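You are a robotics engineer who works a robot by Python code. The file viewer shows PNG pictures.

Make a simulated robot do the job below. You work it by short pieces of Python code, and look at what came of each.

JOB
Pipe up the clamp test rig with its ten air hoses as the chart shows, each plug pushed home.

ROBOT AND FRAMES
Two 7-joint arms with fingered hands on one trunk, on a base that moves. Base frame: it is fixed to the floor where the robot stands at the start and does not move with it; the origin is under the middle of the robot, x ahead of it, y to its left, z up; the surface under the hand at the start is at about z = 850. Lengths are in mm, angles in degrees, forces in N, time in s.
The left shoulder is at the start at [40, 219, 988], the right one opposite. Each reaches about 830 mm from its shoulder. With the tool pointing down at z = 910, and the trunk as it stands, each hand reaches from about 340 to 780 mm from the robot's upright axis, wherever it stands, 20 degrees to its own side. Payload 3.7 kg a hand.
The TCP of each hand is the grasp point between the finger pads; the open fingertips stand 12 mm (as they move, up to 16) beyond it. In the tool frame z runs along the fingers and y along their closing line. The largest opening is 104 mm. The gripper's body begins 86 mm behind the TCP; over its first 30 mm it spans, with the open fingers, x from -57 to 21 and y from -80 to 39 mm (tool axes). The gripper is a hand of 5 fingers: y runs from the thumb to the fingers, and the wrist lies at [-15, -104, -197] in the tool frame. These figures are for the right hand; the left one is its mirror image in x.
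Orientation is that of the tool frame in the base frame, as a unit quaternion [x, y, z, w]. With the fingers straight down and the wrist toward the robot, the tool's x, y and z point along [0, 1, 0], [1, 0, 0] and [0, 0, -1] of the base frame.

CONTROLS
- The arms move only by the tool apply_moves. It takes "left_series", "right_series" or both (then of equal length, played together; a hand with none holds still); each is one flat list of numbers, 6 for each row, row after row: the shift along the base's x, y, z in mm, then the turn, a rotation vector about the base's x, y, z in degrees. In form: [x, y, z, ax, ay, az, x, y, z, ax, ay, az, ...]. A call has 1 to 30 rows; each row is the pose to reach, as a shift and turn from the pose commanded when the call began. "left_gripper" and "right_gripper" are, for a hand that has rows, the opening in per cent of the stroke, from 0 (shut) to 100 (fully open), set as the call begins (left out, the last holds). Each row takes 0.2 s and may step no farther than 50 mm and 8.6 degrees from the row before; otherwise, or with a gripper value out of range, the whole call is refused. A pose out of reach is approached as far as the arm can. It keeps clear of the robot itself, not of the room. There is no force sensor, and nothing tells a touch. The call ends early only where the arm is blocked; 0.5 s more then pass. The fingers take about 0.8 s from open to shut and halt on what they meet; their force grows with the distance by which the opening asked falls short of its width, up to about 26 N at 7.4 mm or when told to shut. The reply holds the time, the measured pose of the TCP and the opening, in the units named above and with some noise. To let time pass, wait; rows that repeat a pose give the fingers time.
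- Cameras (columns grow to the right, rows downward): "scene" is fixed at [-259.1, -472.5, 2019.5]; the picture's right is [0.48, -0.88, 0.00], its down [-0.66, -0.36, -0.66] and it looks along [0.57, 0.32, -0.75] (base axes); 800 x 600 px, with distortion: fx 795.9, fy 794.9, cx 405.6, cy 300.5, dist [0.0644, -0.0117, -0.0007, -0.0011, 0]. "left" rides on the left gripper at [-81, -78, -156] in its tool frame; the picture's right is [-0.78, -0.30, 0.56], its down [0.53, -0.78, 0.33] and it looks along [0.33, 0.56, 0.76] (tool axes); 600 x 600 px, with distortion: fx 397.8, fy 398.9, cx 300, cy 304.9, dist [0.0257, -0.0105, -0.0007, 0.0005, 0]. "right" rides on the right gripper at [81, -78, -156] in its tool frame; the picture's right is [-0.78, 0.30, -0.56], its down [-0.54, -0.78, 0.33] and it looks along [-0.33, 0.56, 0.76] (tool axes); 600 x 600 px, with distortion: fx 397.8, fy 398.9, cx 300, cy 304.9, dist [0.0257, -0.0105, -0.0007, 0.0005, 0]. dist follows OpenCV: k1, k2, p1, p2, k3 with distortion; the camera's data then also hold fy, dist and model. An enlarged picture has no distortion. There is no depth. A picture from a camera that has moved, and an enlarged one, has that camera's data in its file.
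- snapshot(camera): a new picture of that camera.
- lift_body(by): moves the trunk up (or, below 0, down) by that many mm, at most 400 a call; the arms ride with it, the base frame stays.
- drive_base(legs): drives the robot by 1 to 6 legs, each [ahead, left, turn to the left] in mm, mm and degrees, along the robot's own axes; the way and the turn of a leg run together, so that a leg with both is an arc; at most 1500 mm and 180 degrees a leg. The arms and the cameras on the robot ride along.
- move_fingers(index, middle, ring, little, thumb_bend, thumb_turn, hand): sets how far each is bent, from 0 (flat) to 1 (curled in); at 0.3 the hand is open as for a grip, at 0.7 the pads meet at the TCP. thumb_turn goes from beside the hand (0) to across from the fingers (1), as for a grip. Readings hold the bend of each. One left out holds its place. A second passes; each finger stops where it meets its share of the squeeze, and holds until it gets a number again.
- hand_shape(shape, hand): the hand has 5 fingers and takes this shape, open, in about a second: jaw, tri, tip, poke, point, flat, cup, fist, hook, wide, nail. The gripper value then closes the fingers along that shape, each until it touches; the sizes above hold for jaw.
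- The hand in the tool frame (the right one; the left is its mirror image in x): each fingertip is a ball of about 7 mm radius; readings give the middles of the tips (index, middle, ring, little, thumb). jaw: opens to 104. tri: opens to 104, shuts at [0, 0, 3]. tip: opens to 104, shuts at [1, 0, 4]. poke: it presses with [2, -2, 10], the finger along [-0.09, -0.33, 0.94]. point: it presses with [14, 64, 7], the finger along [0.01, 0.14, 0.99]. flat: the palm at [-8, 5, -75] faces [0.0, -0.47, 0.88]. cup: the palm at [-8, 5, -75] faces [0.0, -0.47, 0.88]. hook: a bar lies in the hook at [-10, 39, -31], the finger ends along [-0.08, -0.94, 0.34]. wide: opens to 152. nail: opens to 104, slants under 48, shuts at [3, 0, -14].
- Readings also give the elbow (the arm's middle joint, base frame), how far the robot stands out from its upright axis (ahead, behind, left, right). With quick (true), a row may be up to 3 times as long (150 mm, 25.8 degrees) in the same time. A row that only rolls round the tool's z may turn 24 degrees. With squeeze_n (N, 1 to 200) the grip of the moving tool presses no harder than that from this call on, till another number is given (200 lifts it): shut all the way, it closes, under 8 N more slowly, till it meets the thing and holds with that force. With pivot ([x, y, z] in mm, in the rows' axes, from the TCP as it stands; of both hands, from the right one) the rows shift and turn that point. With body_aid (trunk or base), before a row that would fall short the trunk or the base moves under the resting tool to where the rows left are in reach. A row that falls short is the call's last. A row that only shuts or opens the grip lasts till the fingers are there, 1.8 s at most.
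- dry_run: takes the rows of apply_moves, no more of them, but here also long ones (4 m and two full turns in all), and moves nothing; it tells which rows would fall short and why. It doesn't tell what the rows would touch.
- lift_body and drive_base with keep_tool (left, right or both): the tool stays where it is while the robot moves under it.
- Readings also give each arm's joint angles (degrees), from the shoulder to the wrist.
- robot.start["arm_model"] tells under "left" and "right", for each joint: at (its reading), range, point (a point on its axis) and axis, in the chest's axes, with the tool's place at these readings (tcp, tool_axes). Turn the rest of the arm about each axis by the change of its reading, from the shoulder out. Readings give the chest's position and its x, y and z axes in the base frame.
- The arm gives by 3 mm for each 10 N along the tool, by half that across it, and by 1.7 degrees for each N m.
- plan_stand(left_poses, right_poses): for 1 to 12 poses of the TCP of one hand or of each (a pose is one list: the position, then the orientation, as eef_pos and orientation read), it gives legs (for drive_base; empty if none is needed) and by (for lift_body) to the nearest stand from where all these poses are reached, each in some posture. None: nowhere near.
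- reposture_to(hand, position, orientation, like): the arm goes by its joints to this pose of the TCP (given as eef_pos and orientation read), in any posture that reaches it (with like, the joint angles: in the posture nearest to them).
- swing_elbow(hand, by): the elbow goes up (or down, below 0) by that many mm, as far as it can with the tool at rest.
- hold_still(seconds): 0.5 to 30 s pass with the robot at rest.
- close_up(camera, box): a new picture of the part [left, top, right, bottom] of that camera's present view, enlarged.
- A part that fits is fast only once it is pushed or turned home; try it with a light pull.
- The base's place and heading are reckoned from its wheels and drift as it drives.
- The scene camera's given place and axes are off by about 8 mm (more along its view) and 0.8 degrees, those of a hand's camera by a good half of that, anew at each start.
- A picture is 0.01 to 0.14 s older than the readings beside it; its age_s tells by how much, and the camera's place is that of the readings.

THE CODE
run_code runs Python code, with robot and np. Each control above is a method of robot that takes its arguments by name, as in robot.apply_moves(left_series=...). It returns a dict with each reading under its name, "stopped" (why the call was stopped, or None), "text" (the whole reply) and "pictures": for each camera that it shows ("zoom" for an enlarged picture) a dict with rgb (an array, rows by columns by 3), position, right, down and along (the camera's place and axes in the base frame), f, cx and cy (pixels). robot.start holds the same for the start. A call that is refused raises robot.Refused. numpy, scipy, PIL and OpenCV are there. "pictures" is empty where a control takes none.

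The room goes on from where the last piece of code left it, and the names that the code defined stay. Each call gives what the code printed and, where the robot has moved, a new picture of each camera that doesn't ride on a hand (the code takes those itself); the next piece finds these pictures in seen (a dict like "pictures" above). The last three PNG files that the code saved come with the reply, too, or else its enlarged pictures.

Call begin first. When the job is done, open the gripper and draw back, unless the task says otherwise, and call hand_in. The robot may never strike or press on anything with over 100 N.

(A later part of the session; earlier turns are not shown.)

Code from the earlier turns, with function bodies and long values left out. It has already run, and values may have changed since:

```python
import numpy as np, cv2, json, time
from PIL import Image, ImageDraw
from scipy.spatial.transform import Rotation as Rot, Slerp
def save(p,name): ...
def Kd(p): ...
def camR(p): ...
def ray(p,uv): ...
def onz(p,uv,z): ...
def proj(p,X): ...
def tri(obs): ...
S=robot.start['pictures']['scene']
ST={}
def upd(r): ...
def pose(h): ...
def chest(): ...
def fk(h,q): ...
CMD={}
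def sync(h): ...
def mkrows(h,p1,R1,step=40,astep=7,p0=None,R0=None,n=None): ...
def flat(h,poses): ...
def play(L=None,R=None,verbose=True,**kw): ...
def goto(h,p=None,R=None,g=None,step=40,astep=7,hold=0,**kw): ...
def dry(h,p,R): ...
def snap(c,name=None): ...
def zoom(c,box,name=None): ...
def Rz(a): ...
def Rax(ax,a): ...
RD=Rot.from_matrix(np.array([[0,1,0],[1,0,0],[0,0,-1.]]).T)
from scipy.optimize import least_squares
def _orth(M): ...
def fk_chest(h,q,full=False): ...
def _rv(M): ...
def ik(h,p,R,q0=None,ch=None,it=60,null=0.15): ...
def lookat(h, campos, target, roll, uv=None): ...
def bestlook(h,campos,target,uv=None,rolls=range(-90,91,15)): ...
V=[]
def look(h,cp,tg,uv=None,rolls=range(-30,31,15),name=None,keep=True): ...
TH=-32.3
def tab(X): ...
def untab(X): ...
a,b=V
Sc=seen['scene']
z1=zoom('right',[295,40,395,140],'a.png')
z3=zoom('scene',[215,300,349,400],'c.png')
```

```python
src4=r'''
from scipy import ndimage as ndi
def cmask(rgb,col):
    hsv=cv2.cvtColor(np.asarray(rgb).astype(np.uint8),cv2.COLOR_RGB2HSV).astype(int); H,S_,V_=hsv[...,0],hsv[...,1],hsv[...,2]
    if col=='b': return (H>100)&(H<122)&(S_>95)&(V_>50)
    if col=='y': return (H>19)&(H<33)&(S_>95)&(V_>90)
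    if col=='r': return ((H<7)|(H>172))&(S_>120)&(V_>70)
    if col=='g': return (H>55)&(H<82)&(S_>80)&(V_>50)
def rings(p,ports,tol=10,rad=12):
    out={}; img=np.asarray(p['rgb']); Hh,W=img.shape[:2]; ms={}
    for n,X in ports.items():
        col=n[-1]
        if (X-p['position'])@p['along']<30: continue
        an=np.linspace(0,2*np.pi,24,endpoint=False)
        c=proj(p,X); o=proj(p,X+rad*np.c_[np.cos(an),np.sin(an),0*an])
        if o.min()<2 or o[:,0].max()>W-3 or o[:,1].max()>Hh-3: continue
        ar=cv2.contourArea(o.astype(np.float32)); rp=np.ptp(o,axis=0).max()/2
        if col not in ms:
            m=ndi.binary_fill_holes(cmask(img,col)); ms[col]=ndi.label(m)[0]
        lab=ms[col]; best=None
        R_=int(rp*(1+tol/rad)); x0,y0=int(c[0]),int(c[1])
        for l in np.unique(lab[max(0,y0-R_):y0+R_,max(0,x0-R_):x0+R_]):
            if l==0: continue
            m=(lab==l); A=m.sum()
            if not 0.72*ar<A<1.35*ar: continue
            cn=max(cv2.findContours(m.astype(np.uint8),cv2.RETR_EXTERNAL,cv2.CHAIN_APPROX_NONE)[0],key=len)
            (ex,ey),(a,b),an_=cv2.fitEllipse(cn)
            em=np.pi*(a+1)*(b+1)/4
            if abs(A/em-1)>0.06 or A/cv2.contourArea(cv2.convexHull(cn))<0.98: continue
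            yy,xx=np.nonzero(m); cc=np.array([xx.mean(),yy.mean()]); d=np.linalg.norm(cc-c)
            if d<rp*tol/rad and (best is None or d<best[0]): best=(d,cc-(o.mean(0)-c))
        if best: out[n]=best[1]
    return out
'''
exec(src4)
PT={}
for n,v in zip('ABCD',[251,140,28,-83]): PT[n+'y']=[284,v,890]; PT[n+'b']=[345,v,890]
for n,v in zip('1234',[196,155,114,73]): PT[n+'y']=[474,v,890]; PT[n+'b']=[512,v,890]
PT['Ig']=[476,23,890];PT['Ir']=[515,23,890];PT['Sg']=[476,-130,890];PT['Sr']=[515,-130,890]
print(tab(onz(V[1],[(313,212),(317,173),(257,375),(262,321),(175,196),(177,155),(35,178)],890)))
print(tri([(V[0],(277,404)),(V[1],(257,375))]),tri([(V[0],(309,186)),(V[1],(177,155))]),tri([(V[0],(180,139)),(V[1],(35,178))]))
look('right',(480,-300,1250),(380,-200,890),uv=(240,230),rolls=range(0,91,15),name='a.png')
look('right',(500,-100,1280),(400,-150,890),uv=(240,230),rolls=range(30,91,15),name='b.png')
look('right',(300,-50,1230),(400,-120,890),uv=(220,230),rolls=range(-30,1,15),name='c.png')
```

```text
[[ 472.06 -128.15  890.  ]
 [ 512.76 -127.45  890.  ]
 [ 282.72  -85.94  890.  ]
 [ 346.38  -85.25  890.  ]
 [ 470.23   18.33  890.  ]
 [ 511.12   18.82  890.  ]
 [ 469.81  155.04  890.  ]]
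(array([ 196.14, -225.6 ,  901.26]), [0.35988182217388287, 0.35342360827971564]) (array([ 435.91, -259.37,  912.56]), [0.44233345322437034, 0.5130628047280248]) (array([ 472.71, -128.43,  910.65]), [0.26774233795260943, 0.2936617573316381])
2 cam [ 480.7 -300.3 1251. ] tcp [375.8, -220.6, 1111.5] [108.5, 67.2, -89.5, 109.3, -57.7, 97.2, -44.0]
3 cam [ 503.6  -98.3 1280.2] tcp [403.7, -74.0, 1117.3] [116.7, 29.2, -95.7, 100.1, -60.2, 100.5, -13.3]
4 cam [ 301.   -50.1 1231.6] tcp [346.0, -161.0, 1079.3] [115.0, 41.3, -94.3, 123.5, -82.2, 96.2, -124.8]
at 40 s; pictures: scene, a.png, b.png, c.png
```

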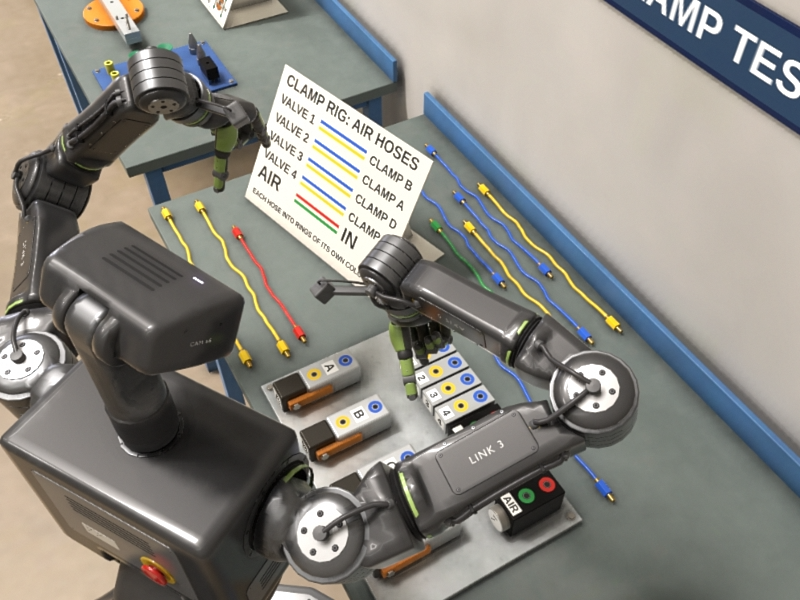

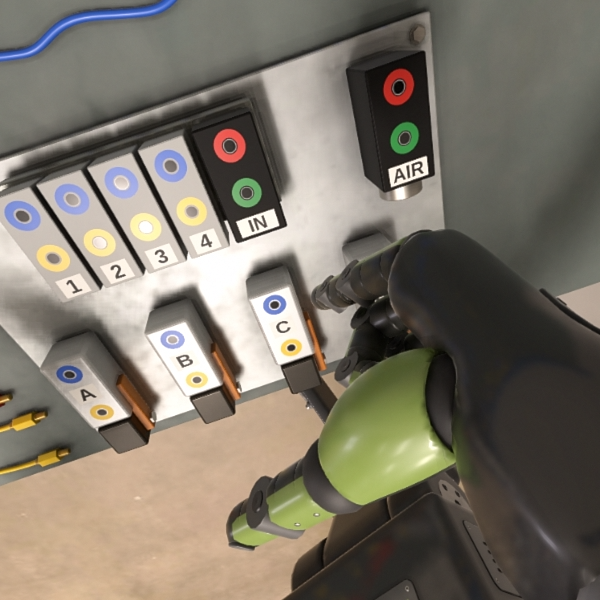

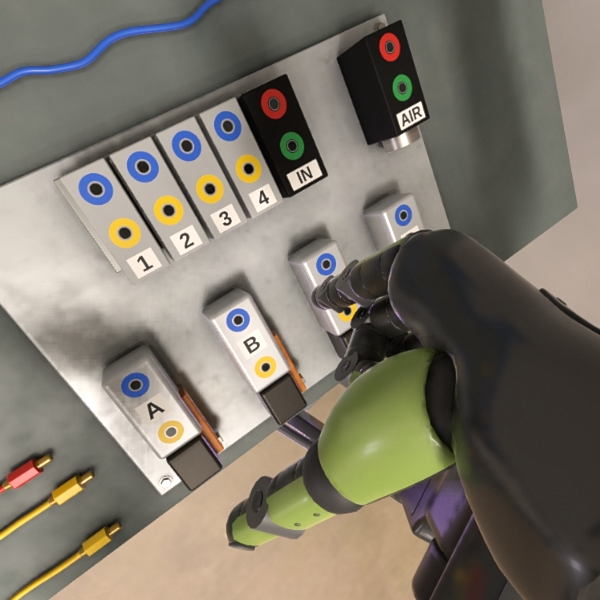

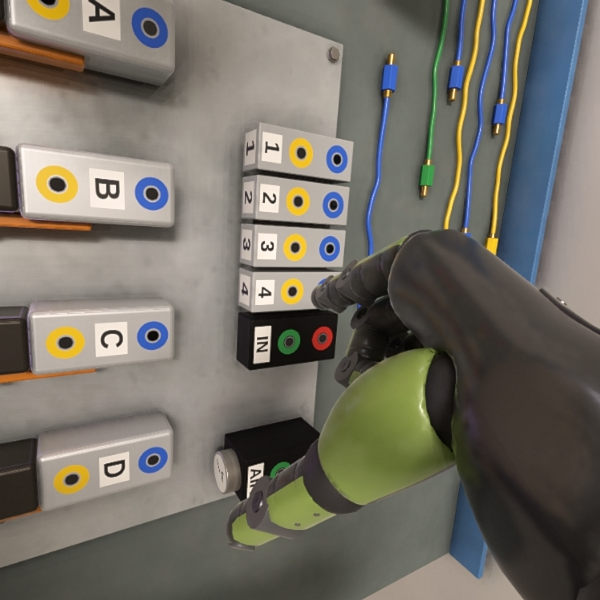

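```python
look('right',(250,-150,1200),(400,-200,890),uv=(220,220),rolls=range(-15,31,15))
look('right',(300,-330,1230),(380,-200,890),uv=(220,220),rolls=range(30,76,15))
look('right',(440,-230,1190),(400,-230,890),uv=(220,220),rolls=range(60,106,15))
look('right',(600,-250,1230),(420,-200,890),uv=(220,200),rolls=range(60,106,15))
look('right',(430,-60,1200),(400,-90,890),uv=(230,230),rolls=range(0,61,15))
print(dry('right',[400,-480,1200],Rz(20)*RD))
goto('right',[400,-480,1200],Rz(20)*RD)
print(ST['right_elbow'],tab(ST['right_elbow']))
for cp in [(380,-50,1330),(300,0,1250),(500,-50,1250),(400,-150,1230)]:
    o=bestlook('left',cp,(400,-150,890),rolls=range(-135,46,15)); print(cp,None if o is None else (o[:4],o[5]))
```

```text
no look (250, -150, 1200)
5 cam [ 301.1 -330.  1230.3] tcp [279.2, -312.1, 1040.3] [105.4, 102.4, -93.3, 126.9, -68.1, 79.9, -131.9]
6 cam [ 440.7 -228.2 1190.5] tcp [336.5, -227.7, 1029.0] [105.9, 67.6, -97.0, 121.9, -74.1, 93.7, -63.9]
7 cam [ 602.2 -250.3 1228.3] tcp [468.6, -170.4, 1115.9] [109.2, 37.9, -98.2, 74.0, -51.1, 109.7, -33.8]
8 cam [ 430.4  -58.2 1200.2] tcp [347.4, -106.7, 1034.4] [104.5, 41.7, -93.8, 116.2, -73.7, 91.7, -71.6]
right hand would fall short: row 6 (row 6: joint 7 at its end (1 is at the shoulder); short by 56.0 mm and 10.0 degrees; another posture of the arm reaches the last pose; with body_aid the robot looks for a place from which the rows are in reach)
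right fingertips at the last pose, as now bent (base frame): [[452.0, -460.0, 1197.0], [400.0, -488.0, 1248.0], [403.0, -505.0, 1257.0], [406.0, -516.0, 1263.0], [345.0, -500.0, 1198.0]]
!! right err 57.8 9.2 [ 394.8 -427.2 1177.1] [113.3, 84.4, -77.0, 101.7, -81.5, 93.2, -172.2]
[82.3, -533.5, 1213.1] [ 354.64 -406.97 1213.1 ]
(380, -50, 1330) ((np.float64(3.25095873563929e-05), np.float64(28.551721066531726), 0, array([ 353.3 ,  -17.79, 1142.3 ])), array([107.14,  24.62, -80.91, 101.47, 111.87, -86.45,  76.48]))
(300, 0, 1250) ((np.float64(1.0792732364456022e-05), np.float64(31.799282035948423), 45, array([ 377.53,    5.37, 1074.1 ])), array([ 95.83,  28.98, -77.96, 112.2 ,  92.28, -78.48,  31.88]))
(500, -50, 1250) ((np.float64(4.961535633757134e-05), np.float64(26.323599895697285), -30, array([ 389.45,  -48.1 , 1092.66])), array([ 94.38,  20.04, -80.44,  87.11, 115.53, -88.68,  96.05]))
(400, -150, 1230) ((np.float64(4.9270952434178015e-05), np.float64(27.681298731639203), 0, array([ 359.35,  -80.25, 1055.46])), array([103.59,   6.97, -91.07,  90.1 , 106.37, -87.32,  84.17]))
at 54 s; pictures: scene
```

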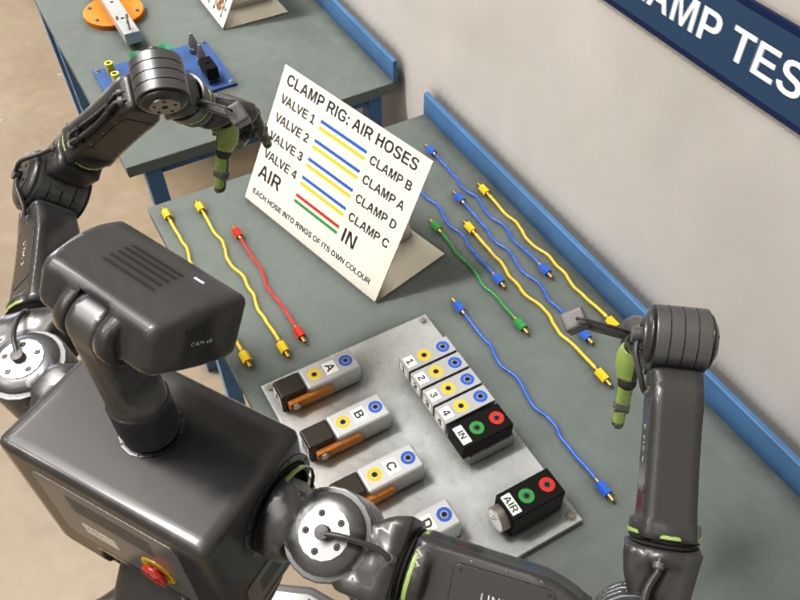

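```python
print(robot.dry_run(right_series=[0]*6)['text'])
p,R=pose('right'); print(p+R.apply(ST['right_fingertips']))
print(CMD['right'][0]+CMD['right'][1].apply(ST['right_fingertips']))
SC0=[zoom('scene',[250,310,600,560])]
look('left',(380,-50,1330),(400,-150,890),rolls=range(-15,16,15),name='a.png')
look('left',(300,0,1250),(400,-150,890),rolls=range(30,61,15))
look('left',(500,-50,1250),(400,-150,890),rolls=range(-45,-14,15))
look('left',(400,-150,1230),(400,-180,890),rolls=range(-15,16,15),name='b.png')
look('left',(450,-200,1250),(380,-200,890),rolls=range(-60,-14,15))
look('left',(330,-80,1200),(420,-180,890),rolls=range(15,46,15))
look('left',(400,50,1220),(400,-100,890),rolls=range(-15,31,15),name='c.png')
```

```text
every row is in reach
right fingertips at the last pose, as now bent (base frame): [[445.0, -416.0, 1170.0], [395.0, -437.0, 1226.0], [397.0, -455.0, 1234.0], [399.0, -466.0, 1240.0], [334.0, -442.0, 1182.0]]
[[ 446.92 -415.28 1167.85]
 [ 397.73 -437.   1223.81]
 [ 399.06 -454.68 1232.77]
 [ 401.31 -464.96 1238.93]
 [ 336.27 -440.57 1180.64]]
[[ 450.91 -461.68 1195.9 ]
 [ 399.34 -489.29 1246.9 ]
 [ 401.93 -506.65 1256.2 ]
 [ 404.8  -516.57 1262.7 ]
 [ 343.52 -500.56 1197.8 ]]
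9 cam [ 378.1  -50.  1328.7] tcp [351.4, -16.9, 1142.4] [100.1, 23.4, -71.4, 102.3, 106.5, -93.8, 79.5]
10 cam [ 298.8    2.3 1250. ] tcp [357.1, 10.6, 1066.1] [90.6, 32.4, -72.8, 118.3, 89.6, -81.0, 48.6]
11 cam [ 500.6  -49.3 1250. ] tcp [388.4, -47.7, 1093.4] [90.7, 19.9, -75.5, 88.0, 112.0, -91.8, 97.9]
12 cam [ 398.6 -149.4 1230.6] tcp [341.4, -104.7, 1051.7] [95.1, 7.9, -82.2, 96.9, 97.6, -88.9, 103.9]
13 cam [ 450.  -198.5 1250. ] tcp [358.8, -142.1, 1091.6] [100.4, -3.9, -83.6, 72.0, 111.5, -97.2, 95.8]
14 cam [ 327.5  -79.6 1200.9] tcp [366.1, -56.6, 1012.8] [94.4, 21.2, -89.0, 112.1, 81.9, -71.1, 71.7]
15 cam [ 399.4   50.  1218.6] tcp [370.8, 46.4, 1029.4] [88.7, 42.8, -83.9, 110.1, 104.5, -70.9, 57.2]
at 68 s; pictures: scene, a.png, b.png, c.png
```

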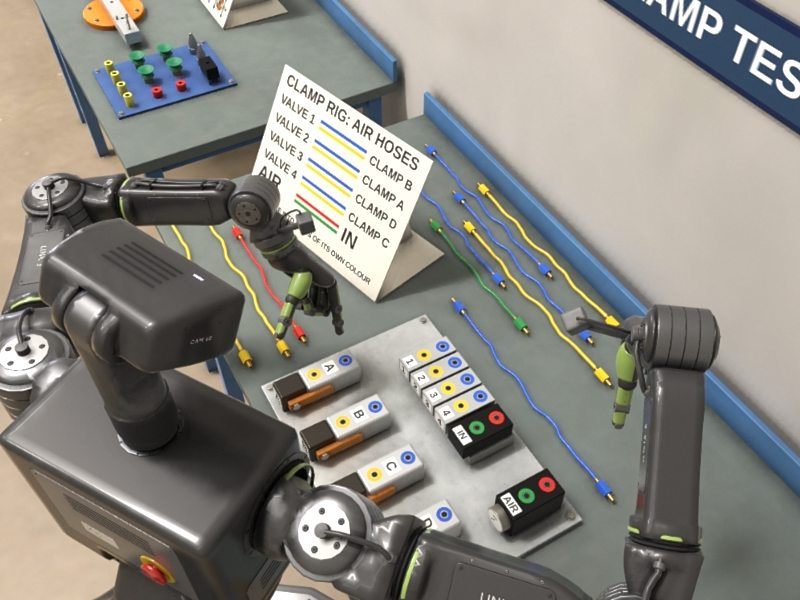

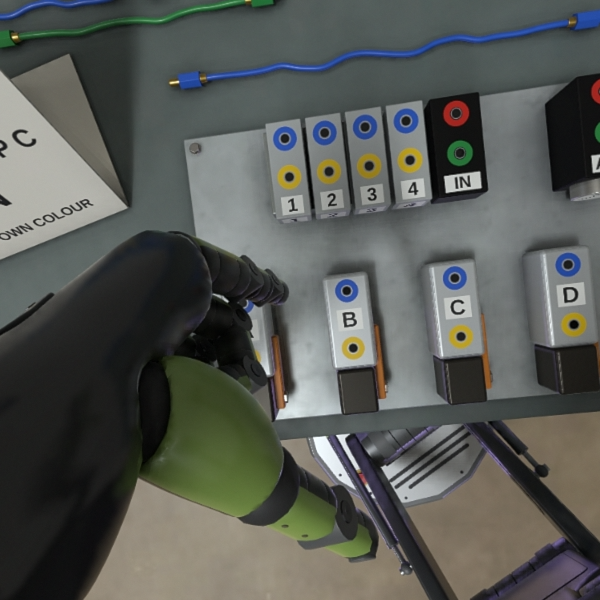

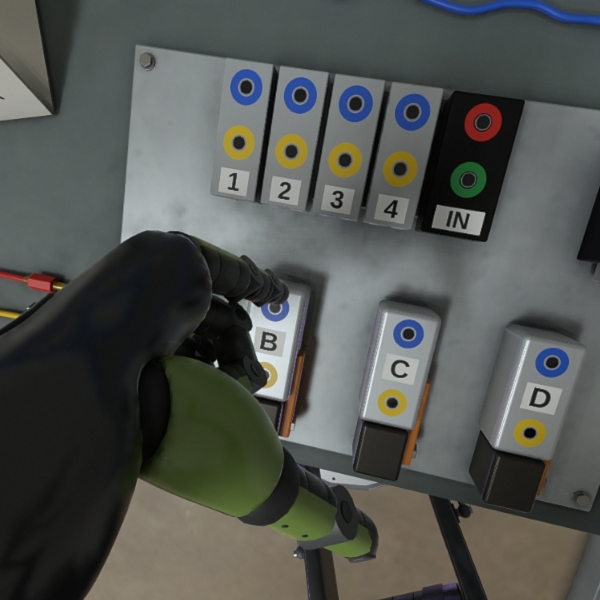

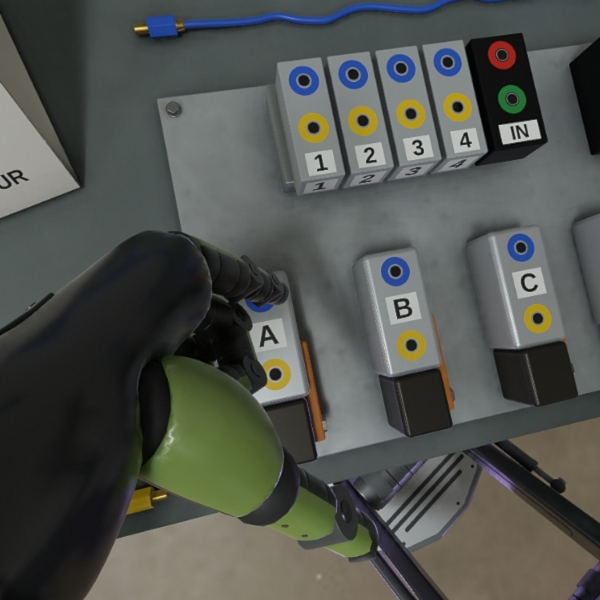

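```python
sync('right')
def tri_all(views,P0,tol):
    return [rings(v,P0,tol) for v in views]
P0={}
for n,(u,v,z) in PT.items():
    z=901 if n[0] in 'ABCD' else 911
    P0[n]=untab([u,v,z])
# better first guess from the first two views
for n in P0:
    pass
d0=rings(V[0],P0,14); d1=rings(V[1],P0,14); d3=rings(V[3],P0,14); d4=rings(V[4],P0,14)
P1={}
for n in P0:
    ob=[(v,d[n]) for v,d in ((V[0],d0),(V[1],d1),(V[3],d3),(V[4],d4)) if n in d]
    if len(ob)>=2:
        X,e=tri(ob); P1[n]=X; print(n,tab(X),np.array(e))
    else: print(n,'few',len(ob)); P1[n]=P0[n]
```

```text
Ay few 1
Ab [344.86 247.15 904.7 ] [0.49 0.76]
By [285.12 135.75 904.97] [0.23 0.66 1.23]
Bb [345.48 136.26 905.22] [0.21 0.68 1.18]
Cy [286.25  25.88 909.53] [0.48 0.74]
Cb [346.15  25.88 906.54] [0.43 0.49 1.18]
Dy [287.09 -85.83 904.51] [0.97 0.98 1.48]
Db [347.35 -85.2  905.57] [0.84 1.47 0.72 0.87]
1y few 1
1b [501.82 181.43 922.35] [0.1  0.09]
2y [467.83 141.66 916.07] [0. 0.]
2b [505.35 142.2  916.37] [1.38 0.73 0.81]
3y [467.31 101.63 916.45] [1.35 0.81 0.77]
3b [505.31 102.09 916.56] [0.99 1.12 1.37 1.17]
4y [467.26  61.52 916.77] [1.   1.07 0.99 1.12]
4b [505.66  62.07 915.13] [0.41 1.22 0.95]
Ig [467.57  13.41 915.92] [0.63 1.35 0.79]
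Ir [505.78  13.53 917.32] [0.89 1.07 1.14 1.13]
Sg [ 468.73 -124.41  918.14] [0.84 0.91]
Sr [ 506.99 -124.13  918.11] [0.89 1.01]
at 68 s; pictures: none, as the robot has not moved
```

```python
P1['1y']=untab([467,182,916]);P1['1b']=untab([505,182,916]);P1['Ay']=untab([285,247,905])
D=[rings(v,P1,10) for v in V]
print([len(d) for d in D])
names=list(P1)
def corr(p,x):
    q=dict(p); C=camR(p); q['position']=np.array(p['position'])+C@x[:3]; C2=C@Rot.from_rotvec(np.radians(x[3:6])).as_matrix()
    q['right'],q['down'],q['along']=C2.T; return q
def resid(x,sp=0.6,sa=0.06):
    P=x[:60].reshape(20,3); cx={'right':x[60:66],'left':x[66:72]}; out=[]
    for i,(v,d) in enumerate(zip(V,D)):
        e=x[72+6*i:78+6*i]
        q=corr(corr(v,cx[v['cam']]),e); idx=[names.index(n) for n in d]
        out.append(((proj(q,P[idx])-np.array([d[n] for n in d]))/0.2).ravel())
        out.append(e[:3]/sp); out.append(e[3:]/sa)
    out.append(x[60:72]/np.array([4,4,4,.5,.5,.5]*2))
    return np.concatenate(out)
x0=np.r_[np.array([P1[n] for n in names]).ravel(),np.zeros(12+6*len(V))]
sol=least_squares(resid,x0,loss='soft_l1',f_scale=2,args=(0.8,0.15))
x=sol.x
print('cost',sol.cost,len(sol.fun)); print(x[60:66],x[66:72]); print(x[72:].reshape(-1,6))
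cov=np.linalg.inv(sol.jac.T@sol.jac); print(np.sqrt(np.diag(cov))[57:72])
PB={n:x[3*i:3*i+3] for i,n in enumerate(names)}
for n in names: print(n,PB[n],tab(PB[n]))
```

```text
[16, 12, 11, 18, 16, 13, 10, 15, 14, 16, 16, 16, 14, 14, 13, 14]
cost 40.43675462546731 564
[ 0.89 -2.    4.72 -0.09 -0.32 -0.19] [-0.34 -3.8   9.54 -0.24 -0.31 -0.14]
[[ 0.58 -0.41 -0.67 -0.01  0.04  0.04]
 [-0.09  0.67 -0.32 -0.09 -0.09 -0.01]
 [-1.19 -0.03  0.38  0.    0.05 -0.05]
 [ 0.13  0.05 -0.18  0.05 -0.01  0.01]
 [-0.2  -0.65  0.6   0.03 -0.03  0.04]
 [ 0.64  0.5  -0.24  0.    0.04 -0.07]
 [-0.36  0.33  0.27  0.03  0.02 -0.01]
 [ 0.73  0.08  0.07 -0.02  0.03  0.04]
 [-0.3  -0.63  0.26 -0.01 -0.08 -0.02]
 [ 0.14  0.36 -0.03 -0.09  0.01 -0.02]
 [ 0.68 -0.83  0.64  0.02  0.05  0.02]
 [-0.22  0.27  0.27 -0.1  -0.01 -0.06]
 [ 0.19  0.42 -0.47  0.06 -0.09  0.06]
 [-0.27  0.35 -0.63 -0.05  0.01 -0.06]
 [ 0.31 -0.94  0.66  0.06  0.09  0.04]
 [-0.91  0.04 -0.17  0.08 -0.09  0.01]]
[0.64 0.92 1.   0.67 0.61 1.66 0.09 0.08 0.11 0.68 0.68 1.67 0.1  0.1  0.12]
Ay [372.69  55.11 903.21] [285.57 245.73 903.21]
Ab [423.65  23.5  903.28] [345.54 246.25 903.28]
By [314.81 -38.29 903.45] [286.55 135.85 903.45]
Bb [365.78 -69.87 903.44] [346.52 136.4  903.44]
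Cy [ 256.79 -131.62  903.35] [287.39  25.97 903.35]
Cb [ 307.76 -163.2   903.38] [347.34  26.51 903.38]
Dy [ 198.74 -225.05  903.34] [288.24 -84.03 903.34]
Db [ 249.78 -256.66  903.34] [348.27 -83.47 903.34]
1y [491.21 -94.83 915.46] [465.87 182.33 915.46]
1b [ 523.48 -114.82  915.32] [503.83 182.66 915.32]
2y [ 470.2  -128.77  915.29] [466.26 142.41 915.29]
2b [ 502.44 -148.76  915.3 ] [504.18 142.74 915.3 ]
3y [ 449.18 -162.73  915.24] [466.62 102.47 915.24]
3b [ 481.41 -182.74  915.22] [504.57 102.78 915.22]
4y [ 428.1 -196.7  915.2] [466.97  62.49 915.2 ]
4b [ 460.35 -216.66  915.27] [504.89  62.85 915.27]
Ig [ 402.81 -237.48  915.2 ] [467.38  14.51 915.2 ]
Ir [ 435.11 -257.38  915.28] [505.31  14.94 915.28]
Sg [ 330.66 -353.8   915.29] [ 468.55 -122.36  915.29]
Sr [ 362.96 -373.77  915.38] [ 506.52 -121.99  915.38]
at 68 s; pictures: none, as the robot has not moved
```

```python
CX={'right':x[60:66].copy(),'left':x[66:72].copy()}
TH=-31.8
# ideal rig model in the bench frame
Pt={n:tab(PB[n]) for n in names}
for n in names: print(n,Pt[n],end='; ')
ds=rings(SC0[0],PB,20); print(len(ds))
def rs(e):
    q=corr(SC0[0],e); return np.r_[((proj(q,np.array([PB[n] for n in ds]))-np.array(list(ds.values())))/0.3).ravel(),e/np.array([8,8,12,.8,.8,.8])]
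s2=least_squares(rs,np.zeros(6)); print(s2.x,np.abs(s2.fun).max()*0.3); CX['scene']=s2.x
goto('left',[380,250,1200],RD)
los=np.array([500,-330,1180.])-S['position']; los/=np.linalg.norm(los)
zz=np.array([-los[1],los[0],0]); zz/=np.linalg.norm(zz)
Rv=Rot.from_matrix(np.array([np.cross(los,zz),los,zz]).T)
print(ik('right',[500,-330,1180],Rv)); print(dry('right',[500,-330,1180],Rv))
```

```text
Ay [287.71 243.23 903.21]; Ab [347.68 243.22 903.28]; By [287.73 133.35 903.45]; Bb [347.69 133.37 903.44]; Cy [287.6   23.46 903.35]; Cb [347.56  23.47 903.38]; Dy [287.5  -86.54 903.34]; Db [347.53 -86.51 903.34]; 1y [467.44 178.25 915.46]; 1b [505.41 178.26 915.32]; 2y [467.48 138.33 915.29]; 2b [505.41 138.33 915.3 ]; 3y [467.5   98.4  915.24]; 3b [505.45  98.37 915.22]; 4y [467.5   58.41 915.2 ]; 4b [505.42  58.44 915.27]; Ig [467.49  10.43 915.2 ]; Ir [505.42  10.53 915.28]; Sg [ 467.46 -126.45  915.29]; Sr [ 505.44 -126.4   915.38]; 19
[-2.   -2.14  7.11 -0.    0.15  0.25] 0.17886769749634368
(array([  83.58,   69.1 ,  -69.85,   68.29,  -36.46,   82.91, -121.53]), np.float64(0.0001064197965828084), np.float64(32.085162688315506))
every row is in reach
right fingertips at the last pose, as now bent (base frame): [[534.0, -320.0, 1141.0], [499.0, -378.0, 1178.0], [487.0, -390.0, 1169.0], [479.0, -397.0, 1163.0], [459.0, -336.0, 1225.0]]
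at 70 s; pictures: scene
```

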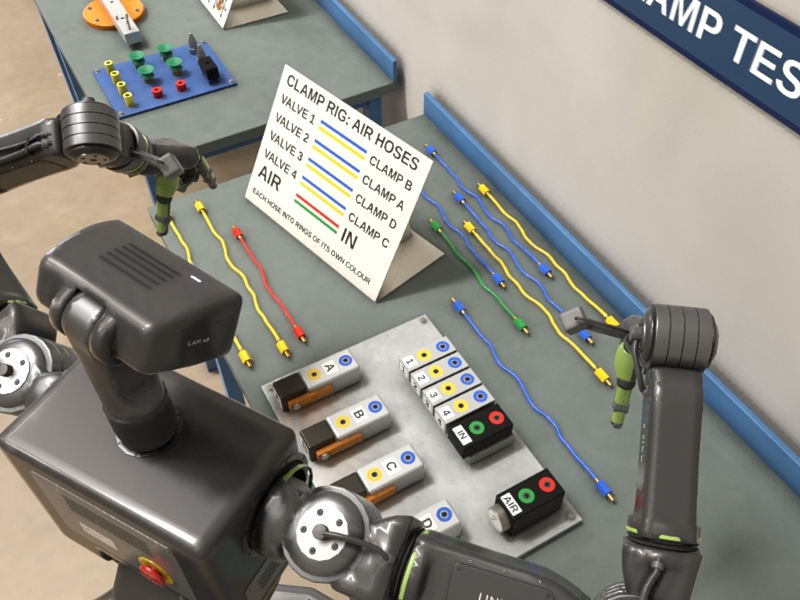

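```python
def C_(p): 
    q=corr(p,CX[p['cam']]); return q
goto('right',[500,-330,1180],Rv,g=18,hold=3)
def handgrid(h,name,cam='scene',plane='xz'):
    p,R=pose(h); s=snap(cam); c=proj(C_(s),p+R.apply([10,-20,-80]))
    w=110
    z=C_(zoom(cam,[c[0]-w*4/3,c[1]-w,c[0]+w*4/3,c[1]+w]))
    im=Image.fromarray(z['rgb']); d=ImageDraw.Draw(im)
    for a in range(-100,101,20):
        for b in range(-200,41,20):
            X=[a,0,b] if plane=='xz' else [0,a,b]
            u=proj(z,p+R.apply(X)); d.ellipse([u[0]-1.5,u[1]-1.5,u[0]+1.5,u[1]+1.5],fill='red' if a and b else 'cyan')
            if (a%40==0 and b==40) : d.text(tuple(u),str(a),fill='white')
            if (b%40==0 and a==-100): d.text(tuple(u),str(b),fill='white')
    if plane=='xz':
        for s_ in (1,-1):
            d.line([tuple(proj(z,p)),tuple(proj(z,p+R.apply([s_*100,0,-100])))],fill='yellow')
    for t in ST[h+'_fingertips']:
        u=proj(z,p+R.apply(t)); d.ellipse([u[0]-2,u[1]-2,u[0]+2,u[1]+2],fill='magenta')
    im.save(name)
handgrid('right','a.png')
upd(robot.hand_shape(shape='tri',hand='right')); goto('right',g=18,hold=4)
handgrid('right','b.png')
```

```text
at 77 s; pictures: scene, a.png, b.png
```

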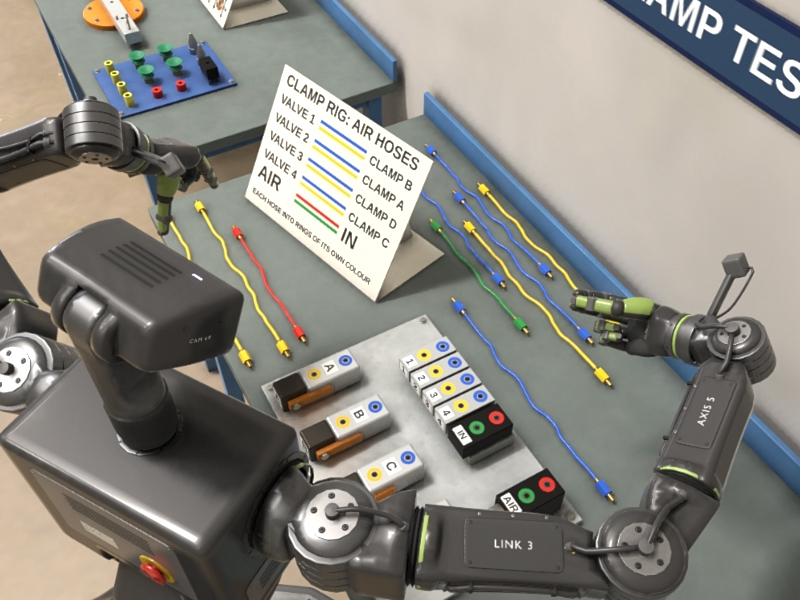

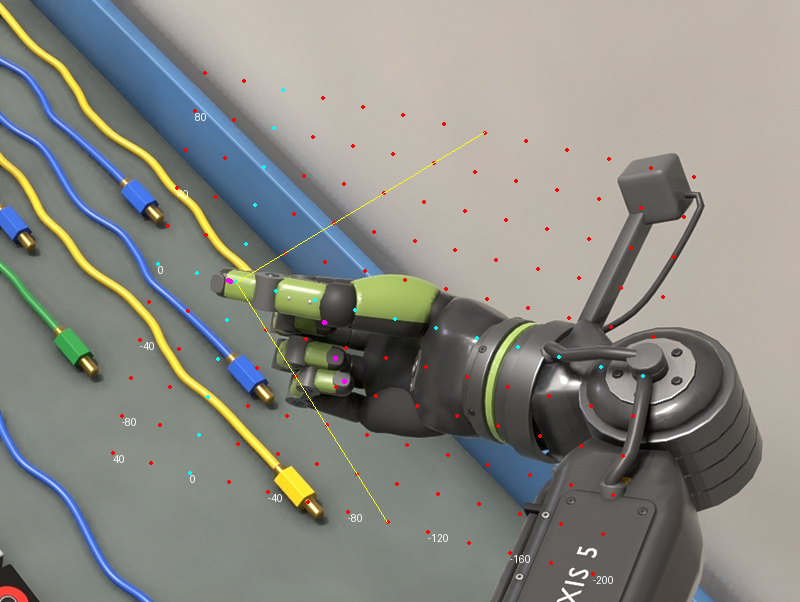

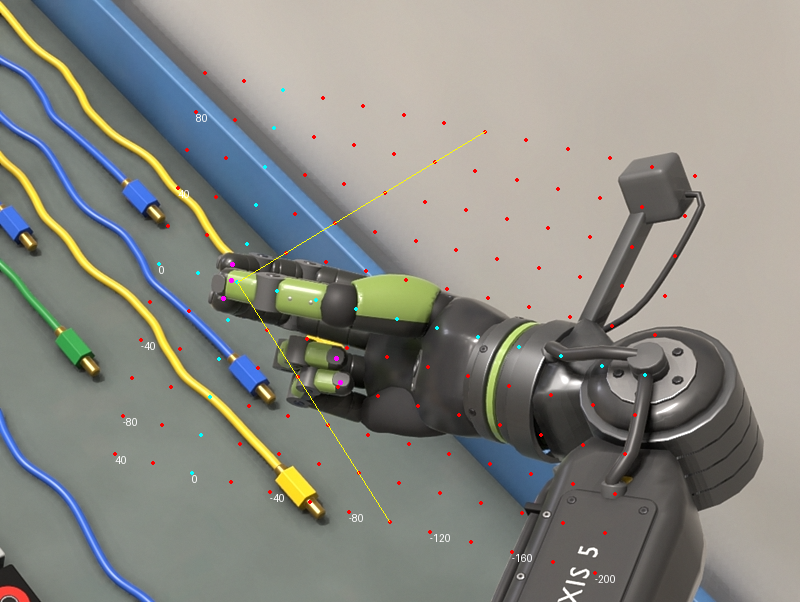

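```python
upd(robot.hand_shape(shape='tip',hand='right'))
cp=untab([-60,560,1150]); tg=untab([150,200,500])
for cp,tg in [([-60,560,1150],[150,200,500]),([0,600,1150],[100,250,500]),([50,620,1250],[150,400,500])]:
    o=bestlook('left',untab(cp),untab(tg),uv=(380,230),rolls=range(-180,180,15)); print(cp,None if o is None else (o[:4],o[5],tab(o[3])))
z=zoom('scene',[120,180,400,600],'a.png')
```

```text
[-60, 560, 1150] ((np.float64(3.55964066548428e-05), np.float64(30.29081801837421), -45, array([173.14, 442.87, 983.38])), array([ 77.42, 115.62, -94.03, 102.36, 128.13, -84.71,  14.32]), array([-86.23, 467.63, 983.38]))
[0, 600, 1150] ((np.float64(2.6622571136099332e-05), np.float64(26.78613315749672), -75, array([ 216.72,  424.79, 1009.14])), array([ 72.01, 111.58, -82.29, 105.73, 124.35, -88.21,  58.35]), array([ -39.66,  475.23, 1009.14]))
[50, 620, 1250] ((np.float64(7.436665832155818e-05), np.float64(15.918111155838645), -90, array([ 291.57,  418.82, 1094.22])), array([ 76.38, 103.37, -61.67, 107.03, 117.02, -99.08,  95.06]), array([  27.1 ,  509.6 , 1094.22]))
at 78 s; pictures: scene, a.png
```

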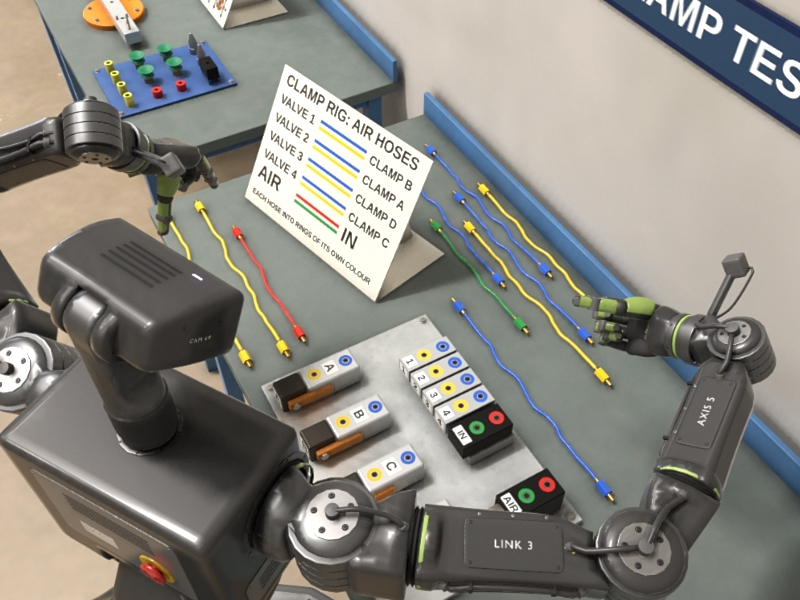

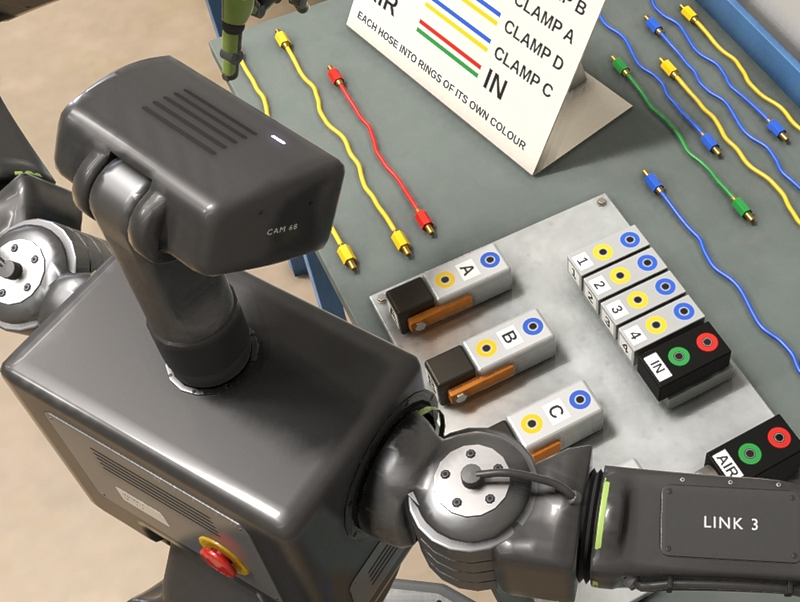

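```python
p=look('left',untab([-60,560,1150]),untab([150,200,500]),uv=(380,230),rolls=[-45],name='a.png',keep=False)
U1=p
p=look('left',untab([-60,560,1200]),untab([250,560,750]),uv=(380,230),rolls=range(-30,61,15),name='b.png',keep=False)
U2=p
```

```text
15 cam [ 239.7  510.2 1150.8] tcp [169.6, 445.5, 985.6] [96.8, 117.7, -102.7, 102.2, 121.2, -93.7, 19.4]
15 cam [ 244.8  508.2 1201. ] tcp [279.0, 495.1, 1013.1] [106.6, 116.4, -98.2, 101.6, 113.8, -75.2, 6.7]
at 85 s; pictures: scene, a.png, b.png
```

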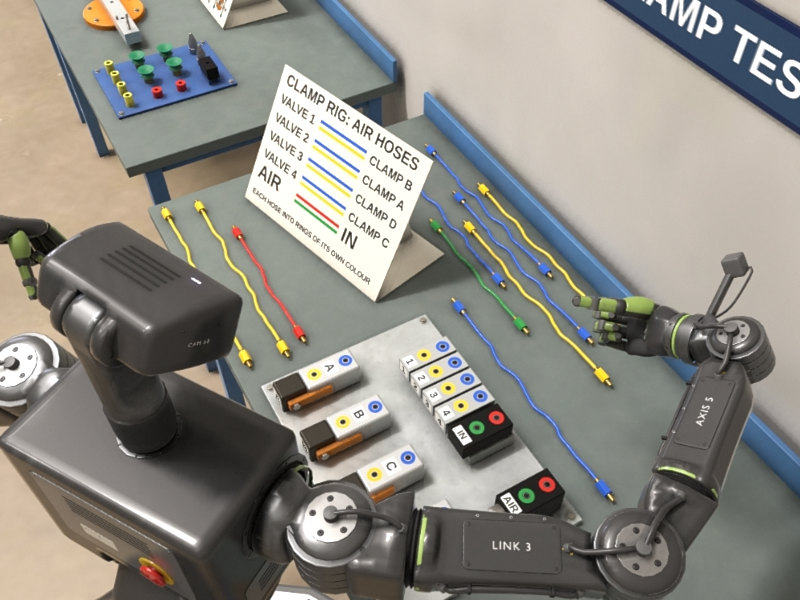

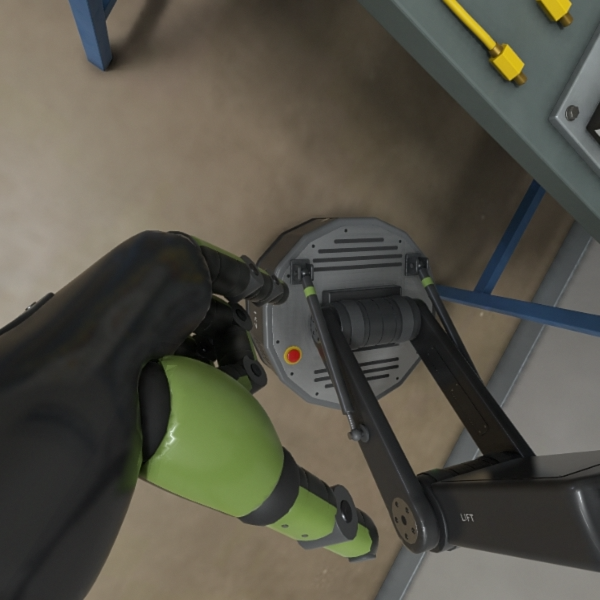

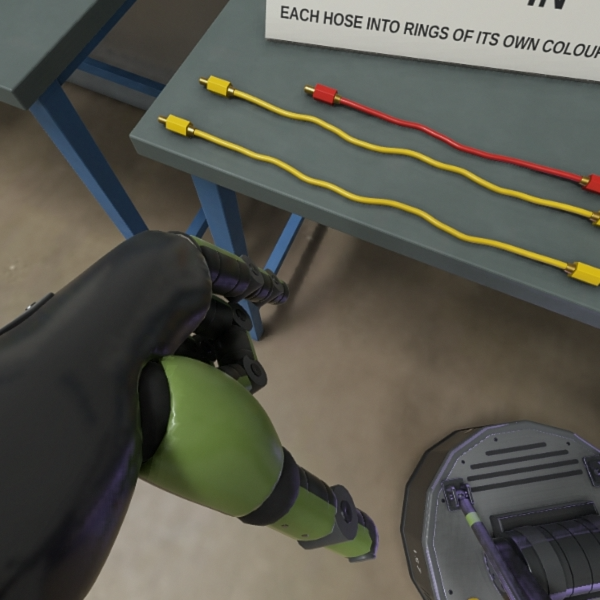

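```python
src5=r'''
B2W={'yaw':31.8,'t':np.zeros(3)}
def RB(): return Rz(B2W['yaw'])
def toW(X): return RB().apply(X)+B2W['t']
def toB(X): return RB().inv().apply(np.array(X,float)-B2W['t'])
def pose(h):
    return toW(np.array(ST[h+'_eef_pos'],float)), RB()*Rot.from_quat(ST[h+'_orientation'])
def chest():
    return toW(np.array(ST['chest position'],float)), RB().as_matrix()@np.array(ST['chest axes'],float).T
def flat(h,poses):
    pc,Rc=CMD[h]; out=[]; Ri=RB().inv()
    for p,R in poses:
        out+=list(map(float,Ri.apply(p-pc)))+list(map(float,np.degrees(Ri.apply((R*Rc.inv()).as_rotvec()))))
    return out
def camW(p):
    q=corr(p,CX[p['cam']])
    if p['cam']=='scene': Q,t=Rz(31.8),np.zeros(3)
    else: Q,t=RB(),B2W['t']
    q['position']=Q.apply(q['position'])+t
    for k in ('right','down','along'): q[k]=Q.apply(q[k])
    if p['cam']!='scene': q['tool']=pose(p['cam'])
    return q
def snap(c,name=None):
    p=robot.snapshot(camera=c)['pictures'][c]; p['cam']=c
    if name: save(p,name)
    return camW(p)
def zoom(c,box,name=None):
    p=robot.close_up(camera=c,box=[int(round(b)) for b in box])['pictures']['zoom']; p['cam']=c
    if name: save(p,name)
    return camW(p)
def camnow(c):
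    if c=='scene':
        p=dict(robot.start['pictures']['scene']); p['cam']='scene'; return camW(p)
    p=dict(robot.snapshot(camera=c)['pictures'][c]); p['cam']=c; return camW(p)
def zoomat(c,X,half=35,name=None,cam=None):
    p=camnow(c) if cam is None else cam; uv=proj(p,X); d=(np.array(X)-p['position'])@p['along']
    W,H=(800,600) if c=='scene' else (600,600)
    hh=max(50,half*p['f']/d); hw=hh*W/H
    hh=min(hh,H/2);hw=min(hw,W/2)
    cx=np.clip(uv[0],hw,W-hw); cy=np.clip(uv[1],hh,H-hh)
    return zoom(c,[cx-hw,cy-hh,cx+hw,cy+hh],name)
def stand():
    x,y,hd=ST['robot x, y, heading']; return np.r_[toW([x,y,0])[:2],hd+B2W['yaw']]
def joints(h): return np.array(ST[h+'_joint angles'])
def elbow(h): return toW(ST[h+'_elbow'])
def tips(h): return np.array(ST[h+'_fingertips'])
def mosaic(ims,name,h=450):
    a=[np.asarray(i['rgb'] if isinstance(i,dict) else i) for i in ims]
    a=[cv2.resize(i,(int(i.shape[1]*h/i.shape[0]),h),interpolation=cv2.INTER_AREA) for i in a]
    save(np.hstack(a),name)
'''
CMDB=dict(CMD)
exec(src5)
CMD={h:(toW(CMDB[h][0]),RB()*CMDB[h][1]) for h in CMDB}
print(CMD['right'][0],pose('right')[0],stand())
PW={n:Pt[n].copy() for n in Pt}
z1w=camW(z1)
zs=zoomat('scene',[606,-158,860],name='a.png')
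print(onz(z1w,[(310,305),(437,325),(205,290)],859))
save(cv2.resize(z1['rgb'][220:400,170:470],(1200,720),interpolation=cv2.INTER_CUBIC),'b.png')
```

```text
[ 598.84  -16.99 1180.  ] [ 597.76  -17.89 1181.  ] [-3.25 -0.84 31.6 ]
[[ 605.14 -155.62  859.  ]
 [ 605.01 -179.57  859.  ]
 [ 604.99 -136.05  859.  ]]
at 85 s; pictures: a.png, b.png
```

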